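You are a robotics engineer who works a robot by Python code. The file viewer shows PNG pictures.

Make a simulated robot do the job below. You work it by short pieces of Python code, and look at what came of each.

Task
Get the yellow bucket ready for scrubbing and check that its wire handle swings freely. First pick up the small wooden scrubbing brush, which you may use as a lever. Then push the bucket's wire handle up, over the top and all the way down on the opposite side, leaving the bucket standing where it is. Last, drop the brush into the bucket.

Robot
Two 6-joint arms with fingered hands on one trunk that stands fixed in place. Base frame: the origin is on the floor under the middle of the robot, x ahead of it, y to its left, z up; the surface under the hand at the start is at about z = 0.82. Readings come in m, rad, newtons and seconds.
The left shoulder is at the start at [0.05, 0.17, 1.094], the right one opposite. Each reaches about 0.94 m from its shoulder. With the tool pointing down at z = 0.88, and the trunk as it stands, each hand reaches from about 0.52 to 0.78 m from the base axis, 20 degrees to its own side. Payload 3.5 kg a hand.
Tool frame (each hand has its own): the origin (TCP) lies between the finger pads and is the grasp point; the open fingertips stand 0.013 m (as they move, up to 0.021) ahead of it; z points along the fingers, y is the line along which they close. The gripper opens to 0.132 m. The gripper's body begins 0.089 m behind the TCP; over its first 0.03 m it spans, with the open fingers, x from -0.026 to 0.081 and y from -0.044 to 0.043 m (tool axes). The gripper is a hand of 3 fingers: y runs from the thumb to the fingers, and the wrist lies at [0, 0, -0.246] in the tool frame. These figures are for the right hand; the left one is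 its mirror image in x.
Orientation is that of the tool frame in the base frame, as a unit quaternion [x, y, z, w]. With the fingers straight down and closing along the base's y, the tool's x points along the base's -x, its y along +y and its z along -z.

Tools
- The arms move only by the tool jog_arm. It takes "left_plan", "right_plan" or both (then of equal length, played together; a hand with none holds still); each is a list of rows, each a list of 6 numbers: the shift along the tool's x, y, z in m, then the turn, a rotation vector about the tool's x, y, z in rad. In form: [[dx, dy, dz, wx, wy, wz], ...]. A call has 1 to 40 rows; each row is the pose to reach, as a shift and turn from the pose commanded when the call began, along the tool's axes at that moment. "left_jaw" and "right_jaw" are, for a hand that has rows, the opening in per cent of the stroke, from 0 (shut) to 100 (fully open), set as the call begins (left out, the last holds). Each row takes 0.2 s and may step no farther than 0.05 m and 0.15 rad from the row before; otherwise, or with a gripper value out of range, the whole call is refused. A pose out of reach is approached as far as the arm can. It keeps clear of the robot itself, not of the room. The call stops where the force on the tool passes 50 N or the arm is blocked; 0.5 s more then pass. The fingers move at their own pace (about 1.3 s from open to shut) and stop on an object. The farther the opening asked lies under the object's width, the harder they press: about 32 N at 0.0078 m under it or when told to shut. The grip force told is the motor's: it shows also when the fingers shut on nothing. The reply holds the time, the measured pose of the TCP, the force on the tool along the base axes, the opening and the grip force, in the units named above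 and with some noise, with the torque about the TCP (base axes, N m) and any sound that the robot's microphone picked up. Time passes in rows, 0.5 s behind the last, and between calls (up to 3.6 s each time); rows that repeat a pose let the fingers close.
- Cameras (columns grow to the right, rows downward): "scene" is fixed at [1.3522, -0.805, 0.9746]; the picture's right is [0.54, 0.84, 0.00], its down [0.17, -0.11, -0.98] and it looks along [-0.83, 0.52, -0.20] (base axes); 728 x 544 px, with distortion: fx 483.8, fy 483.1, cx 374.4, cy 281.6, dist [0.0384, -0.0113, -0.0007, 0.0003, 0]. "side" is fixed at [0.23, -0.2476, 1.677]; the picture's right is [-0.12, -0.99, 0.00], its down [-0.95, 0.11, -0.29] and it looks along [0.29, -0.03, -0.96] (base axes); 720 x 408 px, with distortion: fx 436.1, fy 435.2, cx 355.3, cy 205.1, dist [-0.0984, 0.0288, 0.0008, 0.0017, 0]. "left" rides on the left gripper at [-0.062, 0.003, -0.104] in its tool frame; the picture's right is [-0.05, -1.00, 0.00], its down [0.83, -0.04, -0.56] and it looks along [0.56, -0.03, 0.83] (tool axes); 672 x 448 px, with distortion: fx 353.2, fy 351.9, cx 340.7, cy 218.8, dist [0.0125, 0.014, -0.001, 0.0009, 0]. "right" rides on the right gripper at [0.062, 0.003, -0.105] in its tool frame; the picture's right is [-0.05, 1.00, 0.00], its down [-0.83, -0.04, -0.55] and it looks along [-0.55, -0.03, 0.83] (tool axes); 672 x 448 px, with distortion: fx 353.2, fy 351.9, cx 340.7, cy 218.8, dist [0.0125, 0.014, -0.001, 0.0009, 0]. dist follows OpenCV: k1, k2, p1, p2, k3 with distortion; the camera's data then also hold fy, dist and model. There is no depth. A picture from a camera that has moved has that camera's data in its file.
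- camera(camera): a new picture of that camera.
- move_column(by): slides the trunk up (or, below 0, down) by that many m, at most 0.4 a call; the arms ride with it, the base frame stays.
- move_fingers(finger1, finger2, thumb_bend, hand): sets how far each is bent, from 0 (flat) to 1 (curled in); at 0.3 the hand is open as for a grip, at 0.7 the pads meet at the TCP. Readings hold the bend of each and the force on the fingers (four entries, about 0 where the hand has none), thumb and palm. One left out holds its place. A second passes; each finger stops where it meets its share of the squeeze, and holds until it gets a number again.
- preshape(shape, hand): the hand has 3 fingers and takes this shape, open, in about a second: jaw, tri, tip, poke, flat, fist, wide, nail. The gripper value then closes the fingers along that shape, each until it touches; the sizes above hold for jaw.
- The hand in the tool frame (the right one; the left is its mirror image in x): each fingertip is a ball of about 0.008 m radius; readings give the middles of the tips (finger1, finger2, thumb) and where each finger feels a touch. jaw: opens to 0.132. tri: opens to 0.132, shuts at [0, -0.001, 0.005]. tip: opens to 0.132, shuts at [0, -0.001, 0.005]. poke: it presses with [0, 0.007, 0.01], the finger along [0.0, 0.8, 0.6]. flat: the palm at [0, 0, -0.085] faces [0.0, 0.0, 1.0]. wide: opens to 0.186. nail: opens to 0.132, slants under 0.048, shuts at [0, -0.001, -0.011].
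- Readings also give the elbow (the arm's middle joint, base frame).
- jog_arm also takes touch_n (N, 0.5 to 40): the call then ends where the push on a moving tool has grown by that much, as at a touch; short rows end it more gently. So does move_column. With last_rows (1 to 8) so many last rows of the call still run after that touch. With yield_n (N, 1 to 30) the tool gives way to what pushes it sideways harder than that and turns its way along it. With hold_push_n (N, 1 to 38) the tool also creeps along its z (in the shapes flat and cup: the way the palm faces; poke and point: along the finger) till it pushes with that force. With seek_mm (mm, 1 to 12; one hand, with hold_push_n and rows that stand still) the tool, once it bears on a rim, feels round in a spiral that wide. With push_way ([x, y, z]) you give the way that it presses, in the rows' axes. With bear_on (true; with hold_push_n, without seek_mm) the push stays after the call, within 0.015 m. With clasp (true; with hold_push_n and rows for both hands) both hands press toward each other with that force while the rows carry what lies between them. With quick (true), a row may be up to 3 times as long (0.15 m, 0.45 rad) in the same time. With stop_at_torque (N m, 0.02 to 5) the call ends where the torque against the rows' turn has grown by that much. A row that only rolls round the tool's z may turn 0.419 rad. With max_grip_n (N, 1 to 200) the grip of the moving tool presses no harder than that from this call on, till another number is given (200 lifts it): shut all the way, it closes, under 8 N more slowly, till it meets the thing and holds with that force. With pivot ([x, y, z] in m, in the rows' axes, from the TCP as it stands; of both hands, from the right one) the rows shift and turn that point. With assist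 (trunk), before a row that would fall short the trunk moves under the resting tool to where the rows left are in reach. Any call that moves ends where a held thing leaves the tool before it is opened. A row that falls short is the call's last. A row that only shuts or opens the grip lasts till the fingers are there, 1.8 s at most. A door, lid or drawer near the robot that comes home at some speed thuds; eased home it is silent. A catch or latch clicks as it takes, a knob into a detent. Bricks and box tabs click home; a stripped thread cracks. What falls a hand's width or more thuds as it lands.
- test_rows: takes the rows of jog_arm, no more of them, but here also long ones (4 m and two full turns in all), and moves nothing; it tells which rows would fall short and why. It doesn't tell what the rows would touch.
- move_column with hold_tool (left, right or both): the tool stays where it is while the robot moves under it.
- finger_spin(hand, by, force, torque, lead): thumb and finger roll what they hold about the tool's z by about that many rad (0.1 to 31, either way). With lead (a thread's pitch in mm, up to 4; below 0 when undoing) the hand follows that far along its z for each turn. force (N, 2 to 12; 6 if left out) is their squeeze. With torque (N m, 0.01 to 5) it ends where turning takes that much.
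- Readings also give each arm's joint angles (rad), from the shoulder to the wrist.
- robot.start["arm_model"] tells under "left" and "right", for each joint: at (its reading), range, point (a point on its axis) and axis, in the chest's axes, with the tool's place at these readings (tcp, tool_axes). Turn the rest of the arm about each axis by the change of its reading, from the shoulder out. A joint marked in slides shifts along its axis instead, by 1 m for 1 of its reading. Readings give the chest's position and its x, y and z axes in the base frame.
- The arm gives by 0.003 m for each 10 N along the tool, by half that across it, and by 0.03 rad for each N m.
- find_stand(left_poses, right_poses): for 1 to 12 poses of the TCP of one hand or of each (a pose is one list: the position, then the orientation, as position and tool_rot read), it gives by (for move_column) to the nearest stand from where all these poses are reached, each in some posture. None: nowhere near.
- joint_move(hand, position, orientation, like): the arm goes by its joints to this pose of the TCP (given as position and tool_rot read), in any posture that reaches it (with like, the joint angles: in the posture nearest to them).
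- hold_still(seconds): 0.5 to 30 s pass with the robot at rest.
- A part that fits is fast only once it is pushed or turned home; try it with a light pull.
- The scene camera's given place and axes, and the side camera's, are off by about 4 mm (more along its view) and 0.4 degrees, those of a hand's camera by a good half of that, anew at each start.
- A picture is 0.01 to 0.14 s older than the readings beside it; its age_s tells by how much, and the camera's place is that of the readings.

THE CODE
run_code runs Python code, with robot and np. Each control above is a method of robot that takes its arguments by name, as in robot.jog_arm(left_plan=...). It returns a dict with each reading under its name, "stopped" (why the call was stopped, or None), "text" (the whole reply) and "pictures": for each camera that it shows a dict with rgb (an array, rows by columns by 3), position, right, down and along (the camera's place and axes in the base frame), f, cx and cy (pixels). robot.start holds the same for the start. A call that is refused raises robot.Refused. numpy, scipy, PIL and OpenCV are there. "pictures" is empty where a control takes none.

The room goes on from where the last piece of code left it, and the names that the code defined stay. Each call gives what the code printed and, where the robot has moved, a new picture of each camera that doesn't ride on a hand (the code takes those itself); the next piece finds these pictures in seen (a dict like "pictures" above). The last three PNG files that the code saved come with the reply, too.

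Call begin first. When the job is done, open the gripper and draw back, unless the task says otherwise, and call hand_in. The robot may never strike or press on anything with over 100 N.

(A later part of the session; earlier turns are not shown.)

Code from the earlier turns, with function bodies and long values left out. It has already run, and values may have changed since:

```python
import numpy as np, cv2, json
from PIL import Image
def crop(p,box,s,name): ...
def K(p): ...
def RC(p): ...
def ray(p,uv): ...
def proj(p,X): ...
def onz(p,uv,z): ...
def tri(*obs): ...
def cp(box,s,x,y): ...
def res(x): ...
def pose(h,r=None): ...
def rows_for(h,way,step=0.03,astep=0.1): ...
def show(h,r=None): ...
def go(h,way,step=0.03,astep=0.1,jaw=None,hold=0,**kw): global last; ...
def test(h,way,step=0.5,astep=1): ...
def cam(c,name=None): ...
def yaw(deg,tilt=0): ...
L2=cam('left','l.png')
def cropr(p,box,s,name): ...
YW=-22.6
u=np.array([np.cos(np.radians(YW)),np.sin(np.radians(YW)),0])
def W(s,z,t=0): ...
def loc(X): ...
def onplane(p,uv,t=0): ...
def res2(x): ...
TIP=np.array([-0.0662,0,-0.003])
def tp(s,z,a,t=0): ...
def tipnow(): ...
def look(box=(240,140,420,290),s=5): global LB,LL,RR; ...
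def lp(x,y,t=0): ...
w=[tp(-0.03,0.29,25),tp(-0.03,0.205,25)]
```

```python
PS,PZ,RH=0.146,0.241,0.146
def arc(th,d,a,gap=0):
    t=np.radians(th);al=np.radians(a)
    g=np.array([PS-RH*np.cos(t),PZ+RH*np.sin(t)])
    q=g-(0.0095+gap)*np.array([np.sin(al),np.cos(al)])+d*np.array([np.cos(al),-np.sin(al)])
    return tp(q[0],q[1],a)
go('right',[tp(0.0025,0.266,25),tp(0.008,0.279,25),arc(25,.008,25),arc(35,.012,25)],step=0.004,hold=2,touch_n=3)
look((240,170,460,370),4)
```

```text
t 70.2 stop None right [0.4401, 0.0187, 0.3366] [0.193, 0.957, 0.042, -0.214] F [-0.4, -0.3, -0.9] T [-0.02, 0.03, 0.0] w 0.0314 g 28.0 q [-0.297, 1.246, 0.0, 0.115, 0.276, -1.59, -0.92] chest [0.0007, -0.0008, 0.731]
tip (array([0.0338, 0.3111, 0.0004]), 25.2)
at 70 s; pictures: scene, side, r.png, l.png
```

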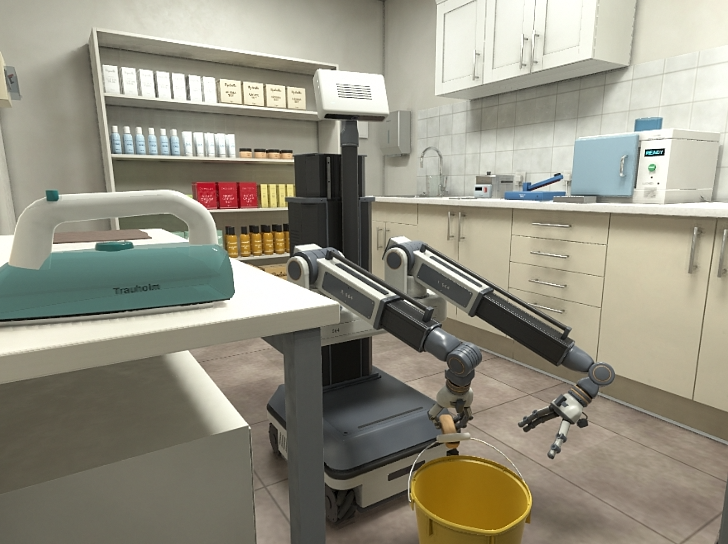

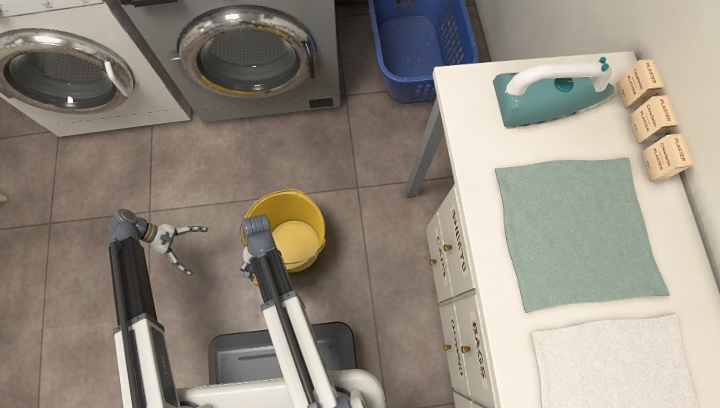

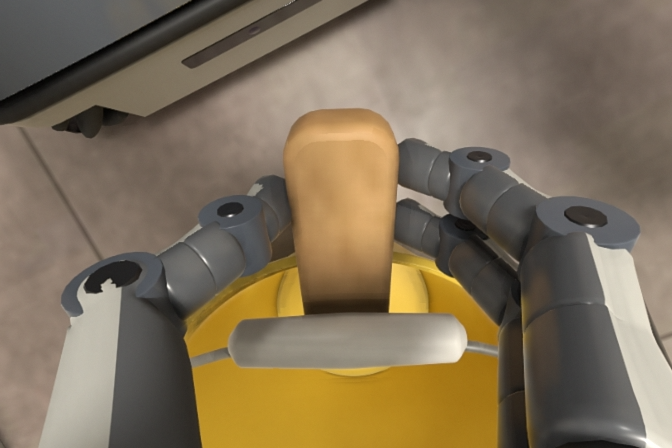

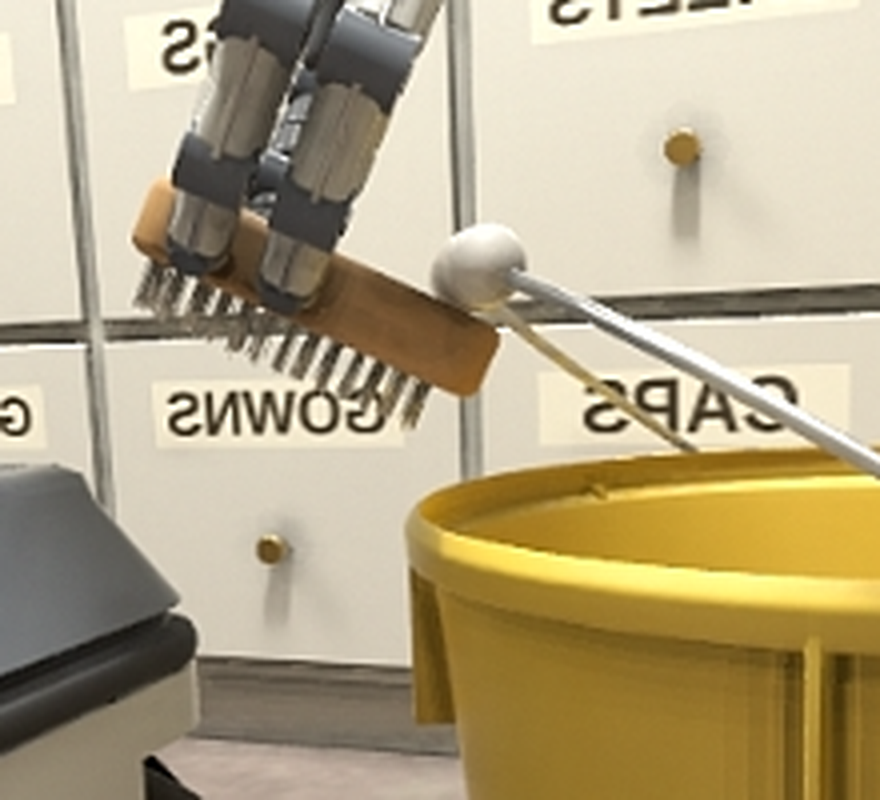

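```python
print('grip',lp(478,267))
pl,Rl=pose('left')
go('left',[(pl+[0.025,0.02,0.015],yaw(82,48))],step=0.01,astep=0.06)
last=robot.preshape(shape='wide',hand='left')
go('right',[arc(42,.019,22),arc(48,.025,19),arc(54,.029,16),arc(60,.032,12)],step=0.005,astep=0.03,hold=2,touch_n=3)
look((200,150,560,400),3)
```

```text
grip [0.026  0.3252]
t 71.7 stop None left [0.5817, 0.2597, 0.298] [-0.601, 0.688, -0.27, -0.305] F [-0.5, -0.5, -0.2] T [-0.01, -0.02, 0.01] w 0.1319 g 0.1 q [0.456, 1.161, 0.0, 0.255, 0.674, -1.682, 2.442] chest [0.0007, -0.0007, 0.731]
t 76.3 stop None right [0.4993, -0.007, 0.3627] [0.193, 0.976, 0.021, -0.1] F [0.0, 0.9, -0.5] T [0.01, 0.02, -0.01] w 0.0315 g 28.3 q [-0.281, 1.33, 0.0, 0.11, 0.131, -1.489, -0.918] chest [0.0007, -0.0007, 0.731]
tip (array([ 1.026e-01,  3.522e-01, -1.000e-04]), 11.7)
at 76 s; pictures: scene, side, r.png, l.png
```

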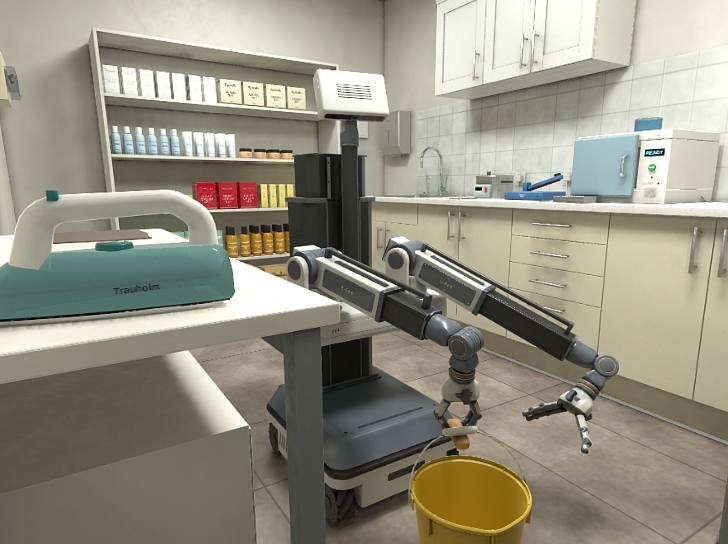

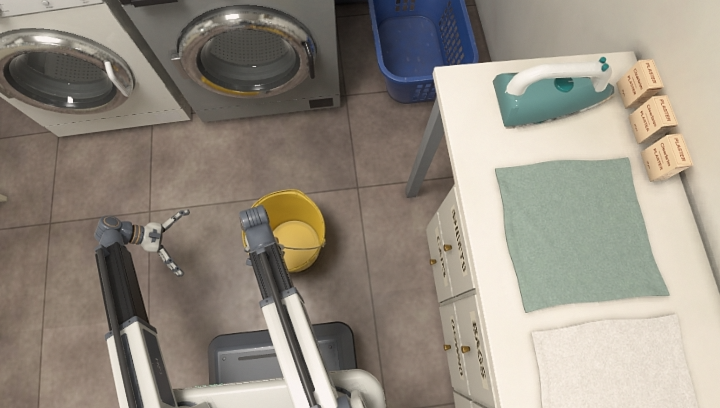

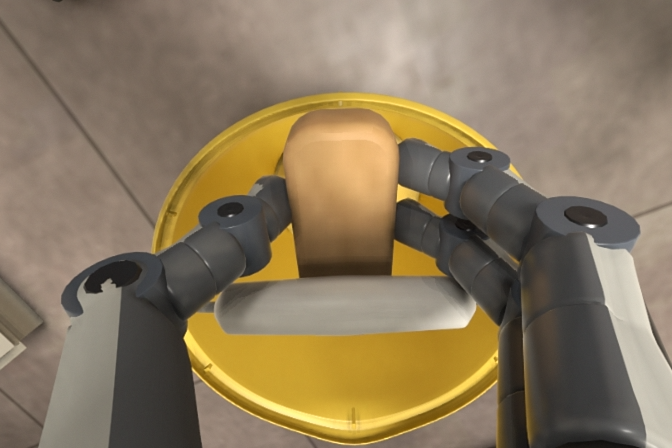

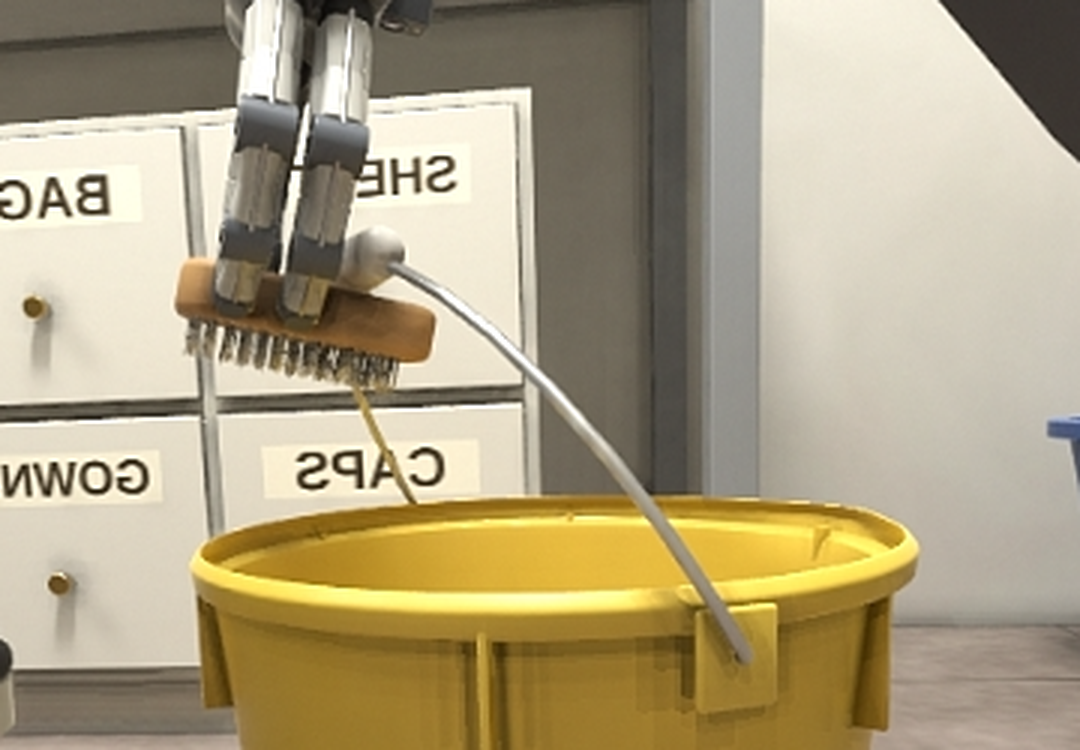

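```python
box,s_=LB
def lpx(x,y): 
    box,s=LB; H=(box[3]-box[1])*s; return cp(box,s,x,H-1-y)
X=tri((LL,lpx(742,658)),(L2,cp((310,200),5,589,165)));print(X,loc(X[0]))
print('grip near',lp(381,250,0.042),'rim near',lp(191,567),'spout',lp(918,550))
Lref=LL
go('right',[arc(66,.034,9,0.001),arc(72,.035,6,0.003),arc(78,.035,3,0.005),arc(84,.035,0,0.005)],step=0.005,astep=0.03,hold=2,touch_n=2.5)
look((200,150,560,400),3)
```

```text
(array([0.65271101, 0.08557919, 0.24136047]), [0.0020785898551490055, 0.002078589855148772]) [0.1432 0.2414 0.1441]
grip near [0.0696 0.3658] rim near [0.0031 0.2576] spout [0.326  0.2376]
t 80.1 stop None right [0.5563, -0.0306, 0.3671] [0.197, 0.98, 0.0, 0.0] F [-0.3, 0.4, -1.0] T [0.01, -0.02, 0.03] w 0.0315 g 28.0 q [-0.269, 1.353, 0.0, 0.117, 0.002, -1.353, -0.908] chest [0.0007, -0.0008, 0.731]
tip (array([ 0.1651,  0.3701, -0.0004]), 0.0)
at 80 s; pictures: scene, side, r.png, l.png
```

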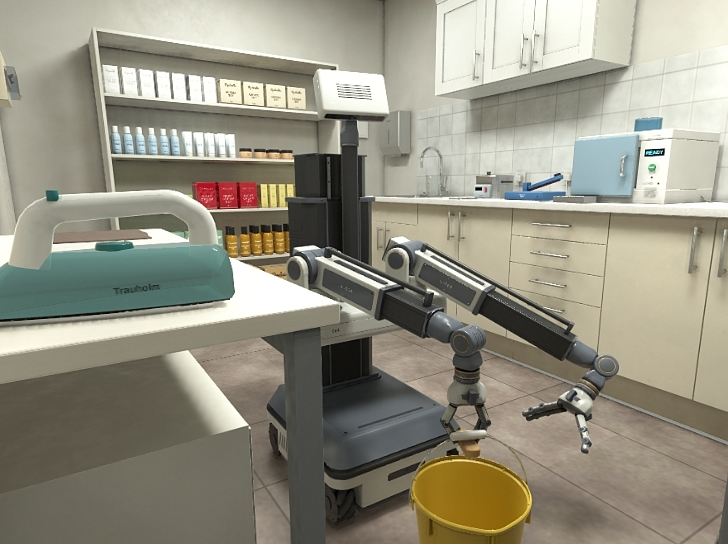

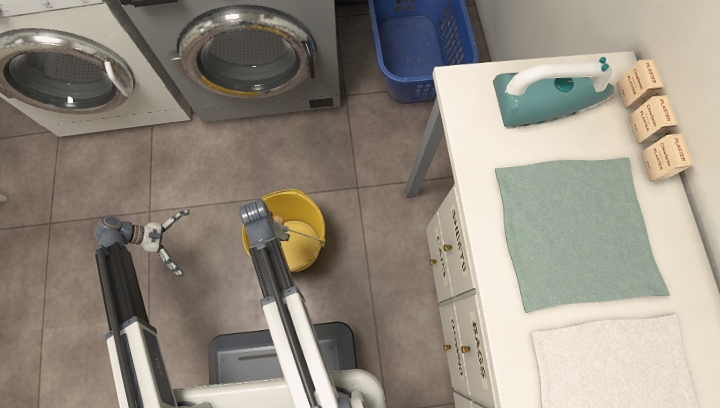

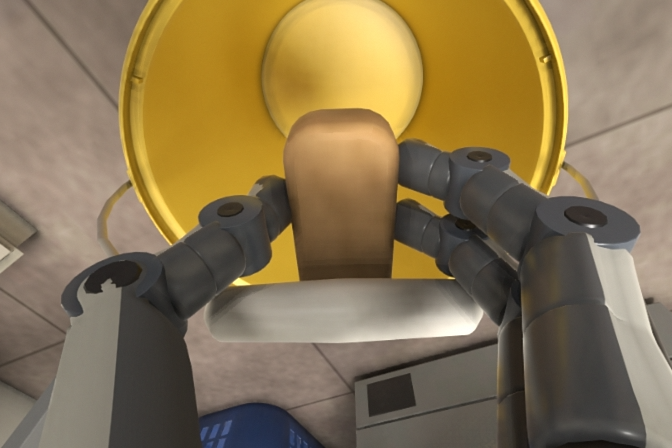

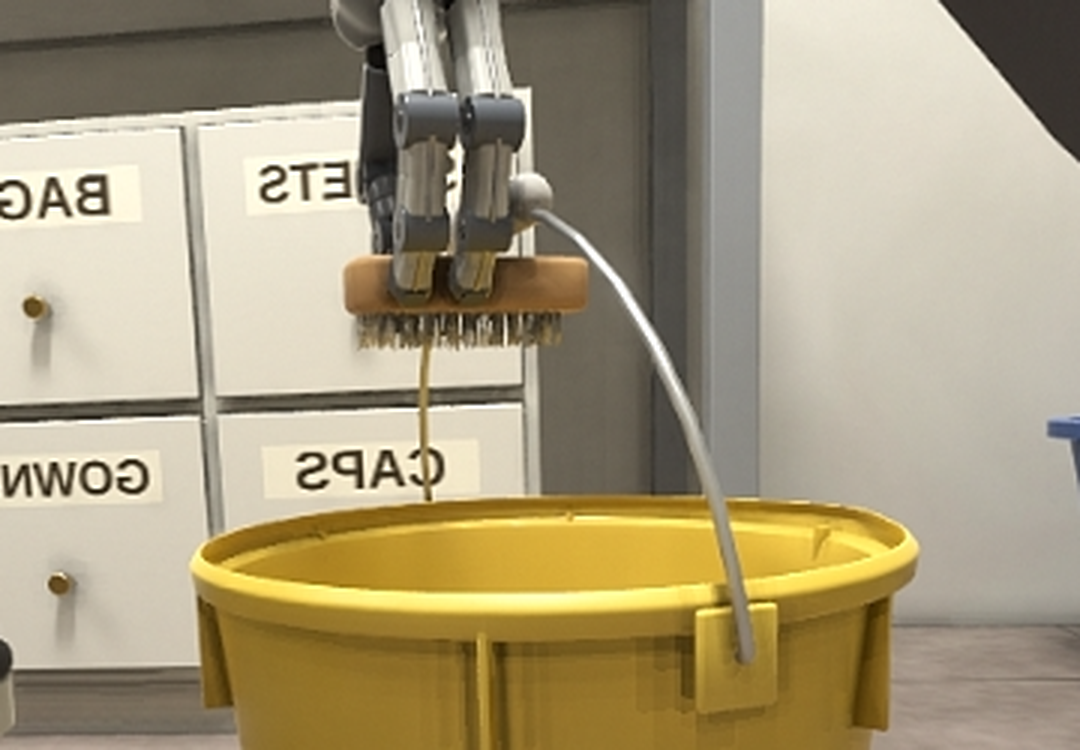

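```python
g=lp(531,193,0.042);print('grip',g,'R',np.hypot(g[0]-0.144,g[1]-0.2414),'tip seen',lp(588,257,0.01))
PS=0.1445;RH=0.147
go('right',[arc(85,.034,-6,0.004),arc(88,.034,-12,0.003),arc(95,.034,-16,0.003),arc(105,.034,-18,0.002),arc(112,.033,-18,0.001)],step=0.005,astep=0.03,hold=2,touch_n=2.5)
look((200,150,560,400),3)
```

```text
grip [0.1238 0.3848] R 0.1448157450003279 tip seen [0.1602 0.3671]
t 85.1 stop None right [0.624, -0.0577, 0.3561] [0.193, 0.969, -0.028, 0.154] F [-0.3, -0.1, -0.1] T [0.02, 0.04, 0.01] w 0.0315 g 28.2 q [-0.272, 1.307, 0.0, 0.12, -0.216, -1.065, -0.824] chest [0.0008, -0.0008, 0.731]
tip (array([0.2338, 0.3794, 0.0008]), -18.0)
at 85 s; pictures: scene, side, r.png, l.png
```

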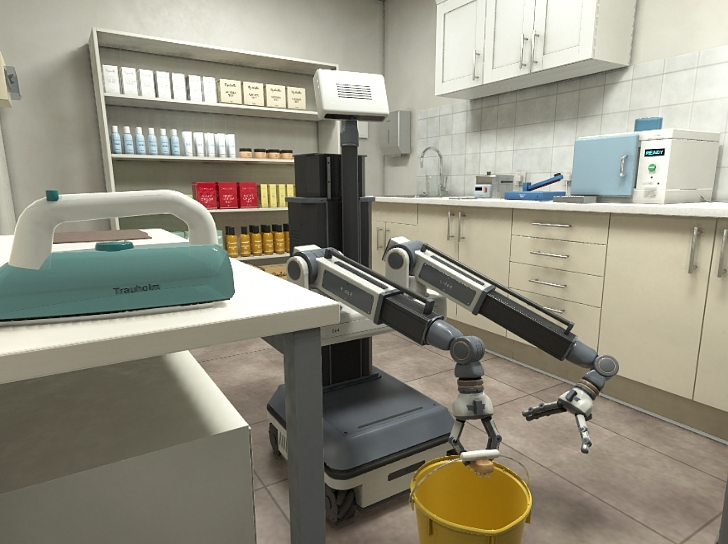

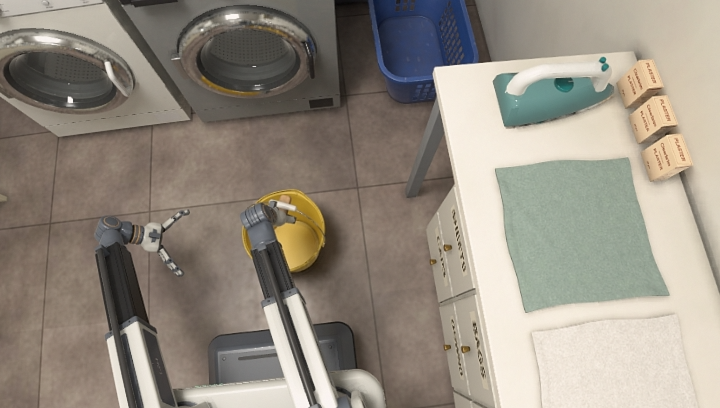

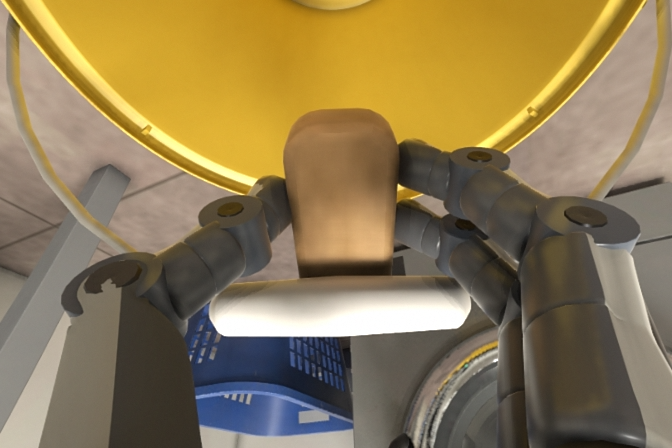

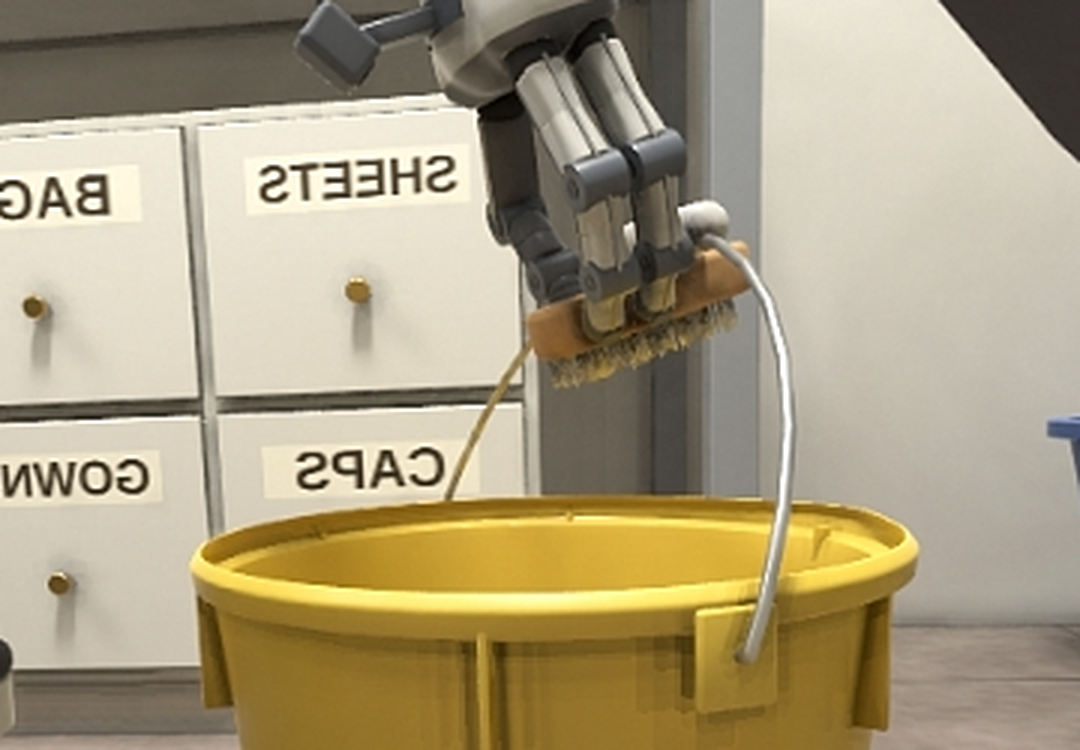

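```python
go('right',[arc(120,.031,-19,0.001),arc(128,.027,-20,0.001),arc(136,.022,-21,0.001),arc(145,.016,-22,0.001)],step=0.005,astep=0.03,hold=2,touch_n=2.5)
look((200,150,560,400),3)
```

```text
t 89.3 stop None right [0.6704, -0.0792, 0.2926] [0.19, 0.964, -0.038, 0.184] F [0.1, 0.5, -0.3] T [0.03, -0.02, 0.0] w 0.0315 g 28.1 q [-0.23, 1.21, 0.0, 0.169, -0.278, -0.918, -0.812] chest [0.0008, -0.0008, 0.731]
tip (array([ 0.2833,  0.3198, -0.0009]), -21.7)
at 89 s; pictures: scene, side, r.png, l.png
```

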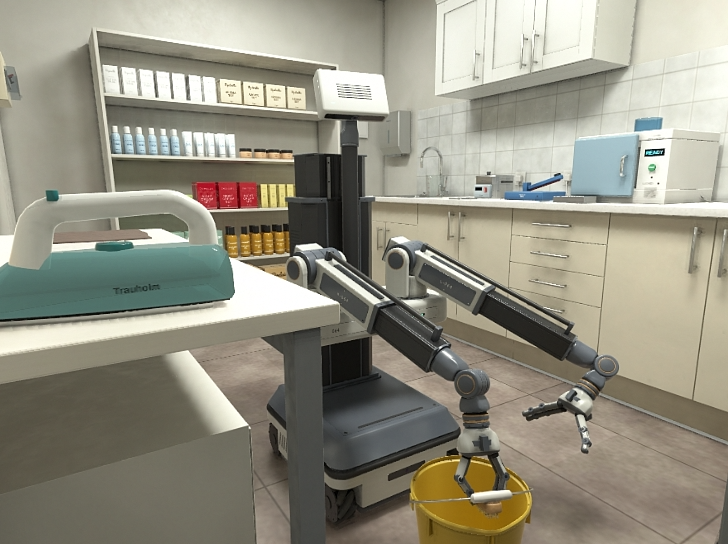

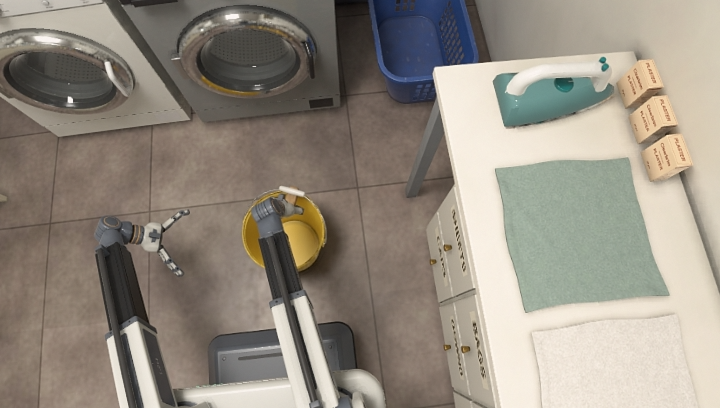

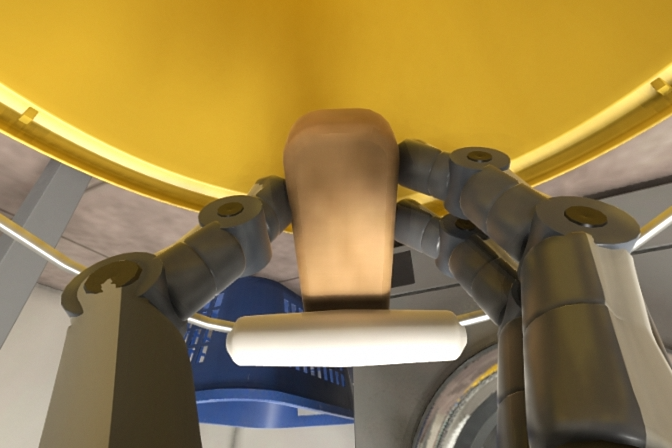

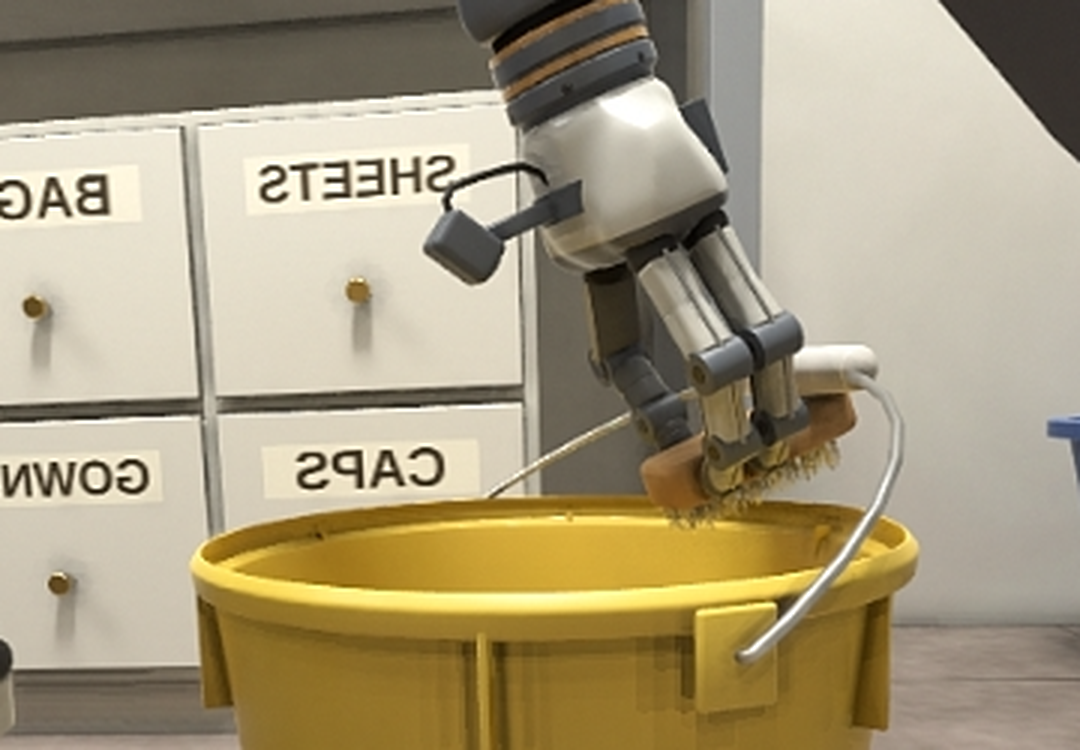

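```python
go('right',[arc(149,.009,-22),arc(152,.003,-22),tp(0.268,0.297,-22),tp(0.25,0.295,-22)],step=0.003,astep=0.03,hold=3,touch_n=2.5)
print(last['text'])
look((200,150,560,400),3)
```

```text
t 94.1 stop None right [0.6414, -0.0658, 0.267] [0.197, 0.961, -0.037, 0.188] F [0.0, -0.5, -0.3] T [-0.02, 0.01, -0.01] w 0.0317 g 27.5 q [-0.271, 1.15, 0.0, 0.155, -0.309, -0.864, -0.73] chest [0.0008, -0.0008, 0.731]
t: 94.1
left_position: [0.5819, 0.2598, 0.2975]
left_tool_rot: [-0.6, 0.688, -0.268, -0.307]
left_wrist_force: [0.0, 0.5, 0.0]
left_mean force: [-0.02, -0.53, -0.2]
left_ft_torque: [-0.02, 0.01, -0.04]
left_width: 0.1857
left_gripper_force: 0.1
left_shape: wide
left_bend: [0.02, 0.02, 0.0]
left_finger forces: [0.0, 0.0, 0.0, 0.1, 0.0, 0.0]
left_fingertips: [[-0.0127, 0.1017, -0.0117], [0.0118, 0.1017, -0.0117], [0.0003, -0.1004, -0.0159]]
left_joint angles: [0.454, 1.161, 0.0, 0.257, 0.67, -1.686, 2.443]
left_elbow: [0.5234, 0.403, 0.5023]
right_position: [0.6414, -0.0658, 0.267]
right_tool_rot: [0.197, 0.961, -0.037, 0.188]
right_wrist_force: [0.0, -0.5, -0.3]
right_mean force: [0.02, 0.01, -0.25]
right_ft_torque: [-0.02, 0.01, -0.01]
right_width: 0.0317
right_gripper_force: 27.5
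right_shape: jaw
right_bend: [0.62, 0.62, 0.6]
right_finger forces: [13.2, 14.2, 0.1, 0.0, 27.5, 0.0]
right_fingertips: [[0.0123, 0.0223, 0.0048], [-0.012, 0.0212, 0.0051], [-0.0003, -0.0254, 0.0029]]
right_touch: [[0.0123, 0.017, 0.0049], [-0.0106, 0.0167, 0.005], [0.0002, -0.019, 0.0042]]
right_joint angles: [-0.271, 1.15, 0.0, 0.155, -0.309, -0.864, -0.73]
right_elbow: [0.4686, -0.0553, 0.5367]
right joints allow a turn about the tool's z of: [3.665, -2.269]
trunk travel left (down, up): [-0.219, 0.491]
chest position: [0.0008, -0.0008, 0.731]
chest axes: [[1.0, 0.0, -0.001], [0.0, 1.0, -0.0005], [0.001, 0.0005, 1.0]]
tip (array([ 0.2512,  0.2947, -0.0007]), -22.1)
at 94 s; pictures: scene, side, r.png, l.png
```

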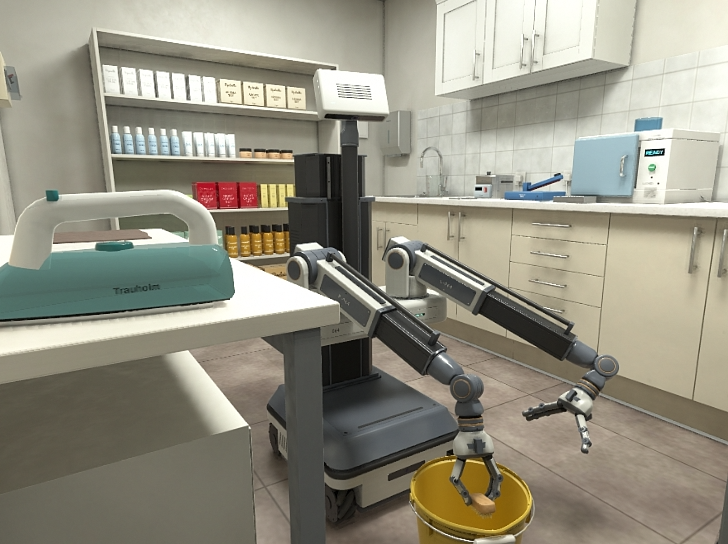

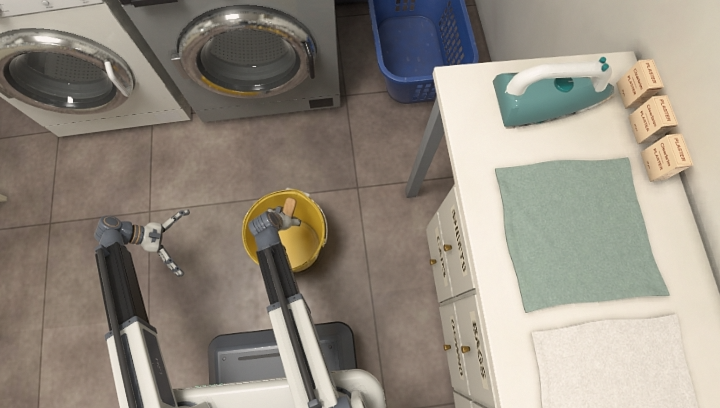

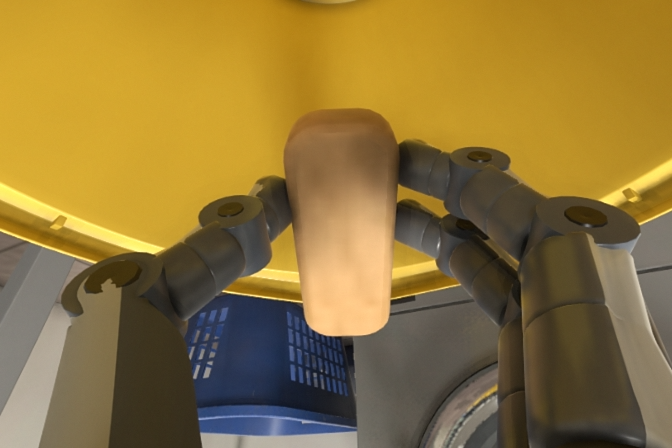

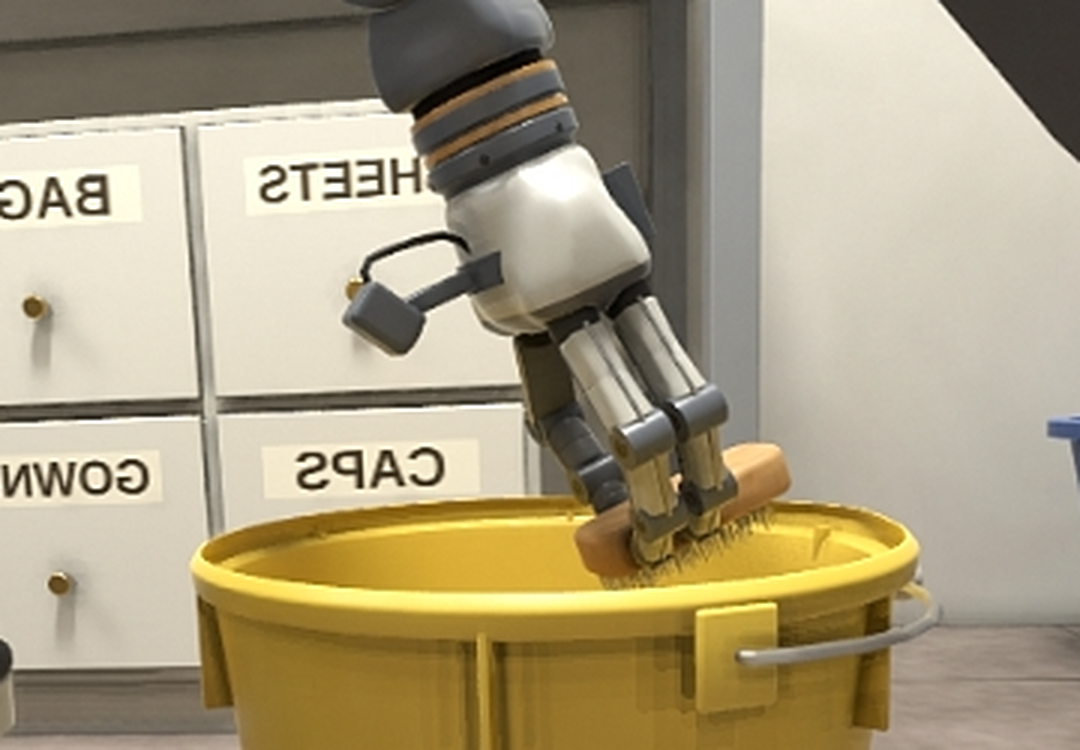

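```python
def overlay(p,ths,box,s,name,flip=False):
    im=np.array(Image.fromarray(p['rgb']).crop(box).resize(((box[2]-box[0])*s,(box[3]-box[1])*s),Image.LANCZOS))
    for th,c in ths:
        t=np.radians(th)
        pts=[W(0.144-0.145*np.cos(f)*np.cos(t),0.2414+0.145*np.cos(f)*np.sin(t),0.147*np.sin(f)) for f in np.linspace(-np.pi/2,np.pi/2,25)]
        for q in proj(p,pts):
            cv2.circle(im,(int((q[0]-box[0]+.5)*s),int((q[1]-box[1]+.5)*s)),2,c,-1)
    if flip: im=im[::-1]
    Image.fromarray(im).save(name)
overlay(LL,[(170,(255,0,0)),(182.5,(0,0,255)),(195,(0,160,0))],(420,140,540,250),8,'a.png',True)
overlay(seen['scene'],[(170,(255,0,0)),(182.5,(0,0,255))],(395,440,545,544),6,'b.png')
crop(seen['side'],(220,170,350,300),7,'c.png')
```

```text
at 94 s; pictures: a.png, b.png, c.png
```

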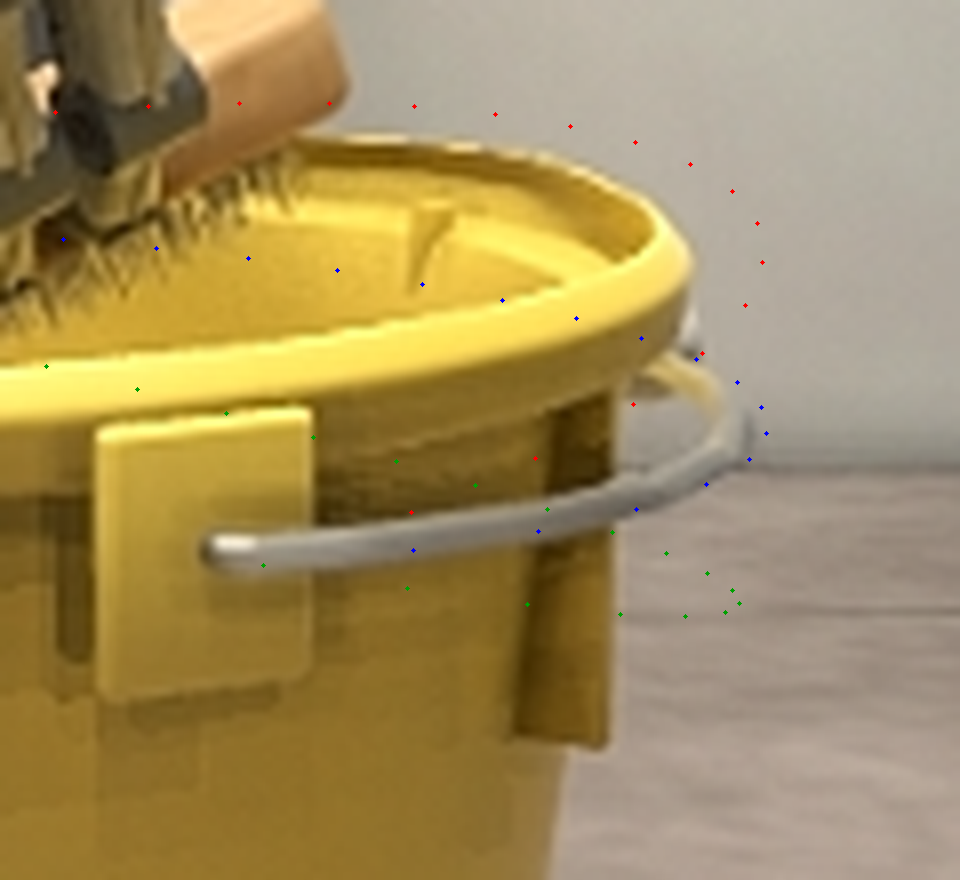

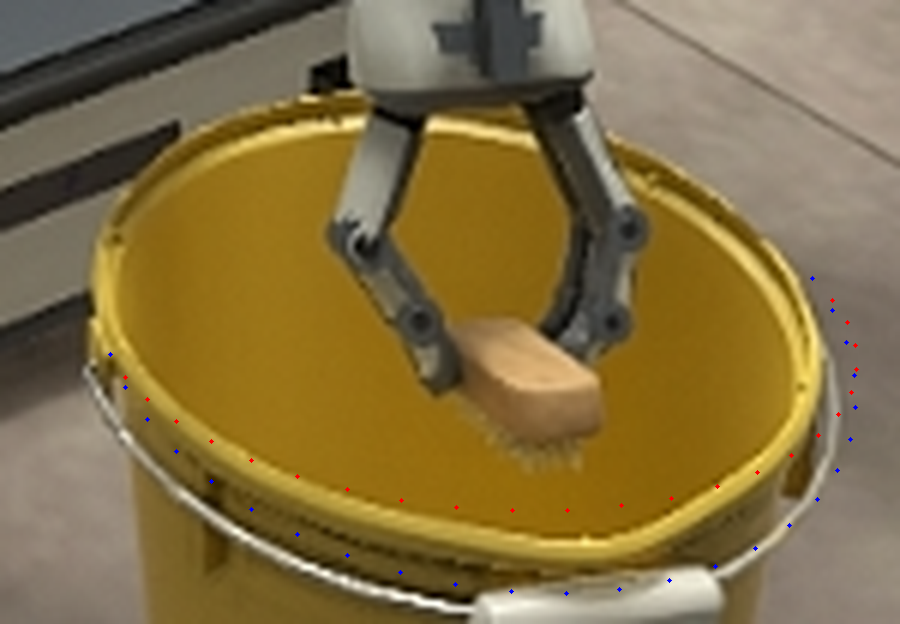

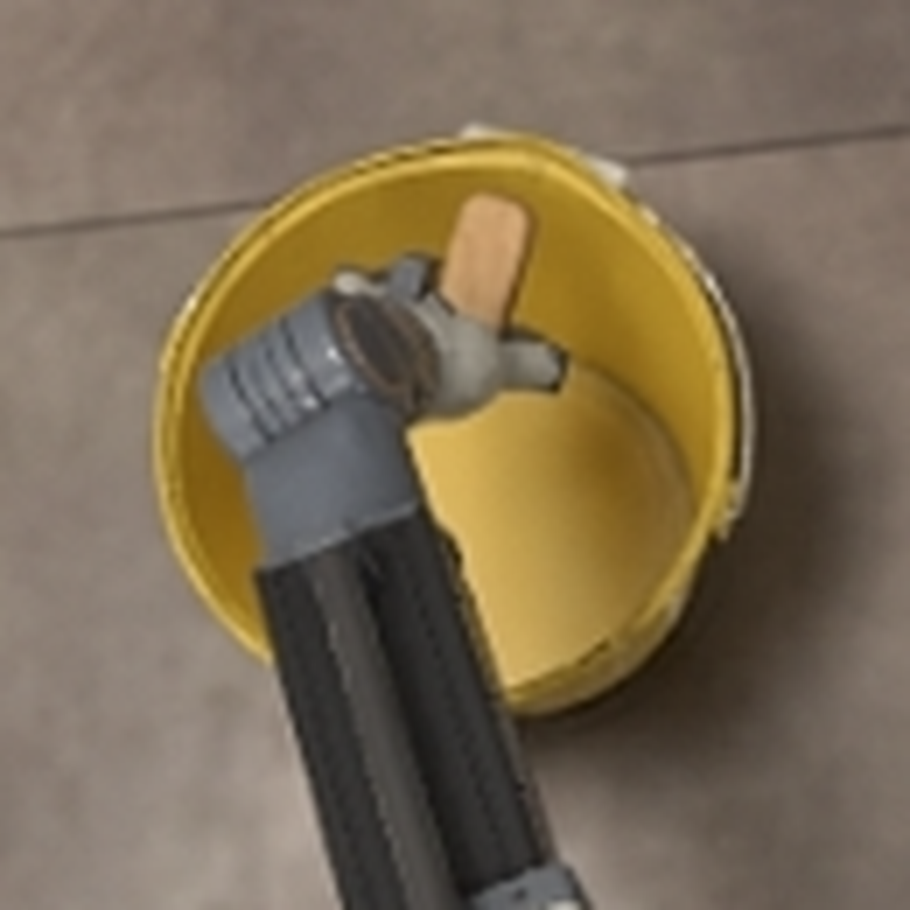

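```python
Rw=yaw(YW,0)
w=[(W(0.15,0.27),Rw),(W(0.15,0.10),Rw)]
test('right',w,step=0.02,astep=0.06)
go('right',w[:1],step=0.01,astep=0.05,hold=1)
go('right',[(W(0.15,0.19),Rw)],step=0.01,touch_n=3)
look((200,150,560,400),3)
```

```text
every row is in reach
right fingertips at the last pose, as now bent (base frame): [[0.6, -0.025, 0.095], [0.622, -0.034, 0.095], [0.593, -0.073, 0.097]]
t 96.0 stop None right [0.6034, -0.0502, 0.2701] [0.196, 0.981, 0.0, 0.003] F [-1.0, -0.4, 0.5] T [-0.02, 0.02, 0.0] w 0.0317 g 27.4 q [-0.215, 1.208, 0.0, 0.185, -0.002, -1.204, -0.96] chest [0.0008, -0.0008, 0.731]
t 99.7 stop None right [0.6028, -0.0496, 0.191] [0.196, 0.981, 0.002, -0.003] F [0.8, 0.0, -1.1] T [-0.01, 0.02, 0.01] w 0.0317 g 27.6 q [-0.213, 1.093, 0.0, 0.218, 0.003, -1.094, -0.963] chest [0.0008, -0.0008, 0.731]
tip (array([2.153e-01, 1.936e-01, 1.000e-04]), 0.4)
at 100 s; pictures: scene, side, r.png, l.png
```

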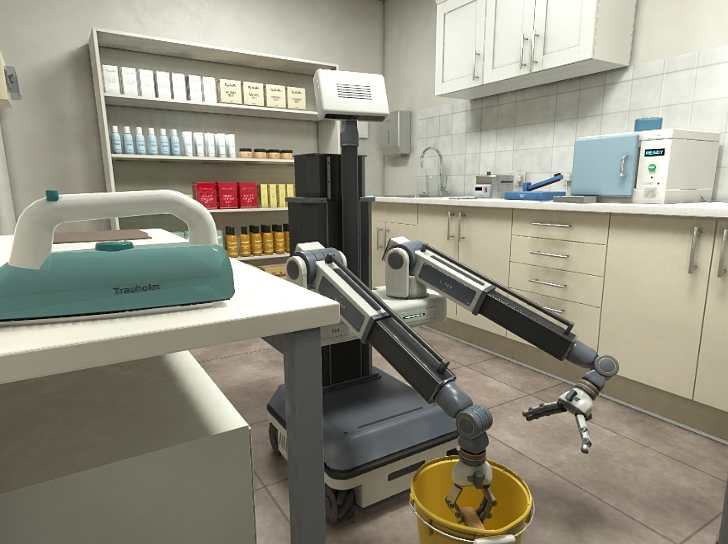

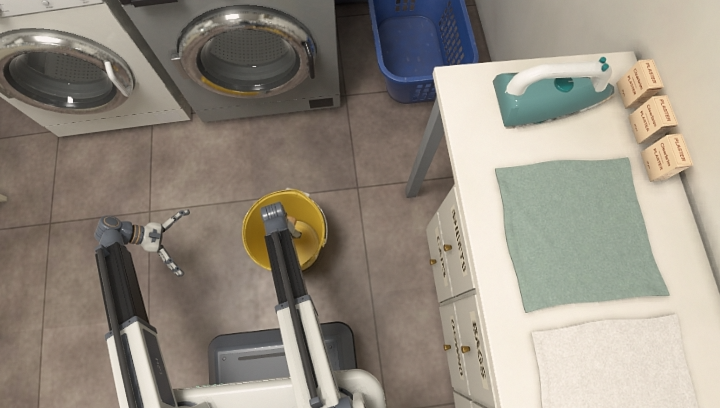

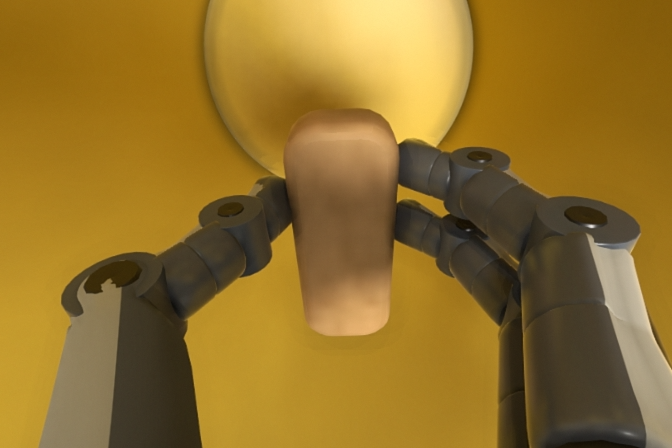

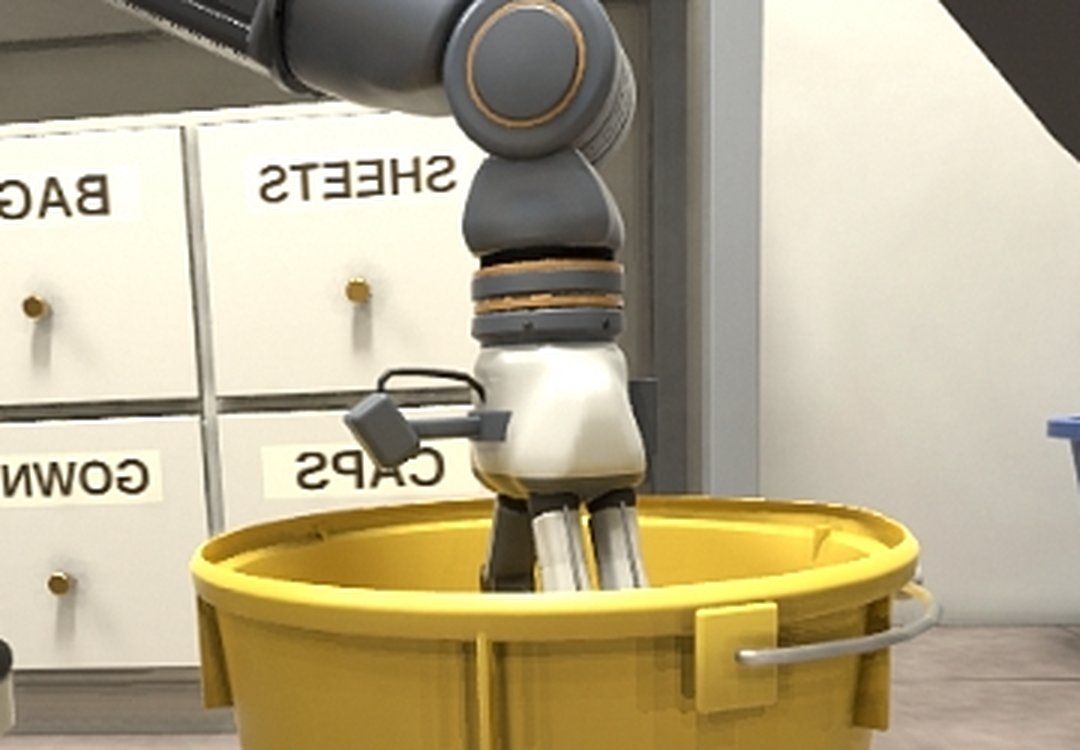

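```python
r_=go('right',[(W(0.14,0.09),Rw)],step=0.01,touch_n=3)
if r_['stopped'] is None:
    last=robot.jog_arm(right_plan=[[0]*6]*5,right_jaw=50);show('right');print([x for x in last['text'].split('\n') if 'sound' in x.lower()])
    cam('right','r0.png')
    go('right',[(W(0.14,0.30),Rw),(W(0.05,0.44),Rw)],step=0.02,hold=1)
    look((200,0,560,330),3)
```

```text
t 104.2 stop None right [0.5946, -0.0478, 0.0898] [0.195, 0.981, -0.001, 0.0] F [-0.1, 0.1, -0.6] T [0.02, 0.0, -0.01] w 0.0317 g 27.5 q [-0.222, 0.955, 0.0, 0.264, -0.003, -0.953, -0.953] chest [0.0008, -0.0008, 0.731]
t 106.4 stop None right [0.5947, -0.0477, 0.0902] [0.195, 0.981, -0.001, 0.001] F [0.1, -0.2, 1.0] T [0.0, 0.01, -0.02] w 0.0651 g 0.1 q [-0.222, 0.955, 0.0, 0.264, -0.003, -0.953, -0.953] chest [0.0008, -0.0008, 0.731]
[]
t 110.9 stop None right [0.5098, -0.0093, 0.4396] [0.195, 0.981, -0.001, 0.001] F [0.0, 0.0, 1.0] T [0.01, -0.01, 0.03] w 0.0652 g 0.1 q [-0.337, 1.48, 0.0, 0.07, -0.003, -1.477, -0.84] chest [0.0007, -0.0007, 0.731]
tip (array([0.114 , 0.4428, 0.0017]), -0.1)
at 111 s; pictures: scene, side, r0.png, r.png, l.png
```

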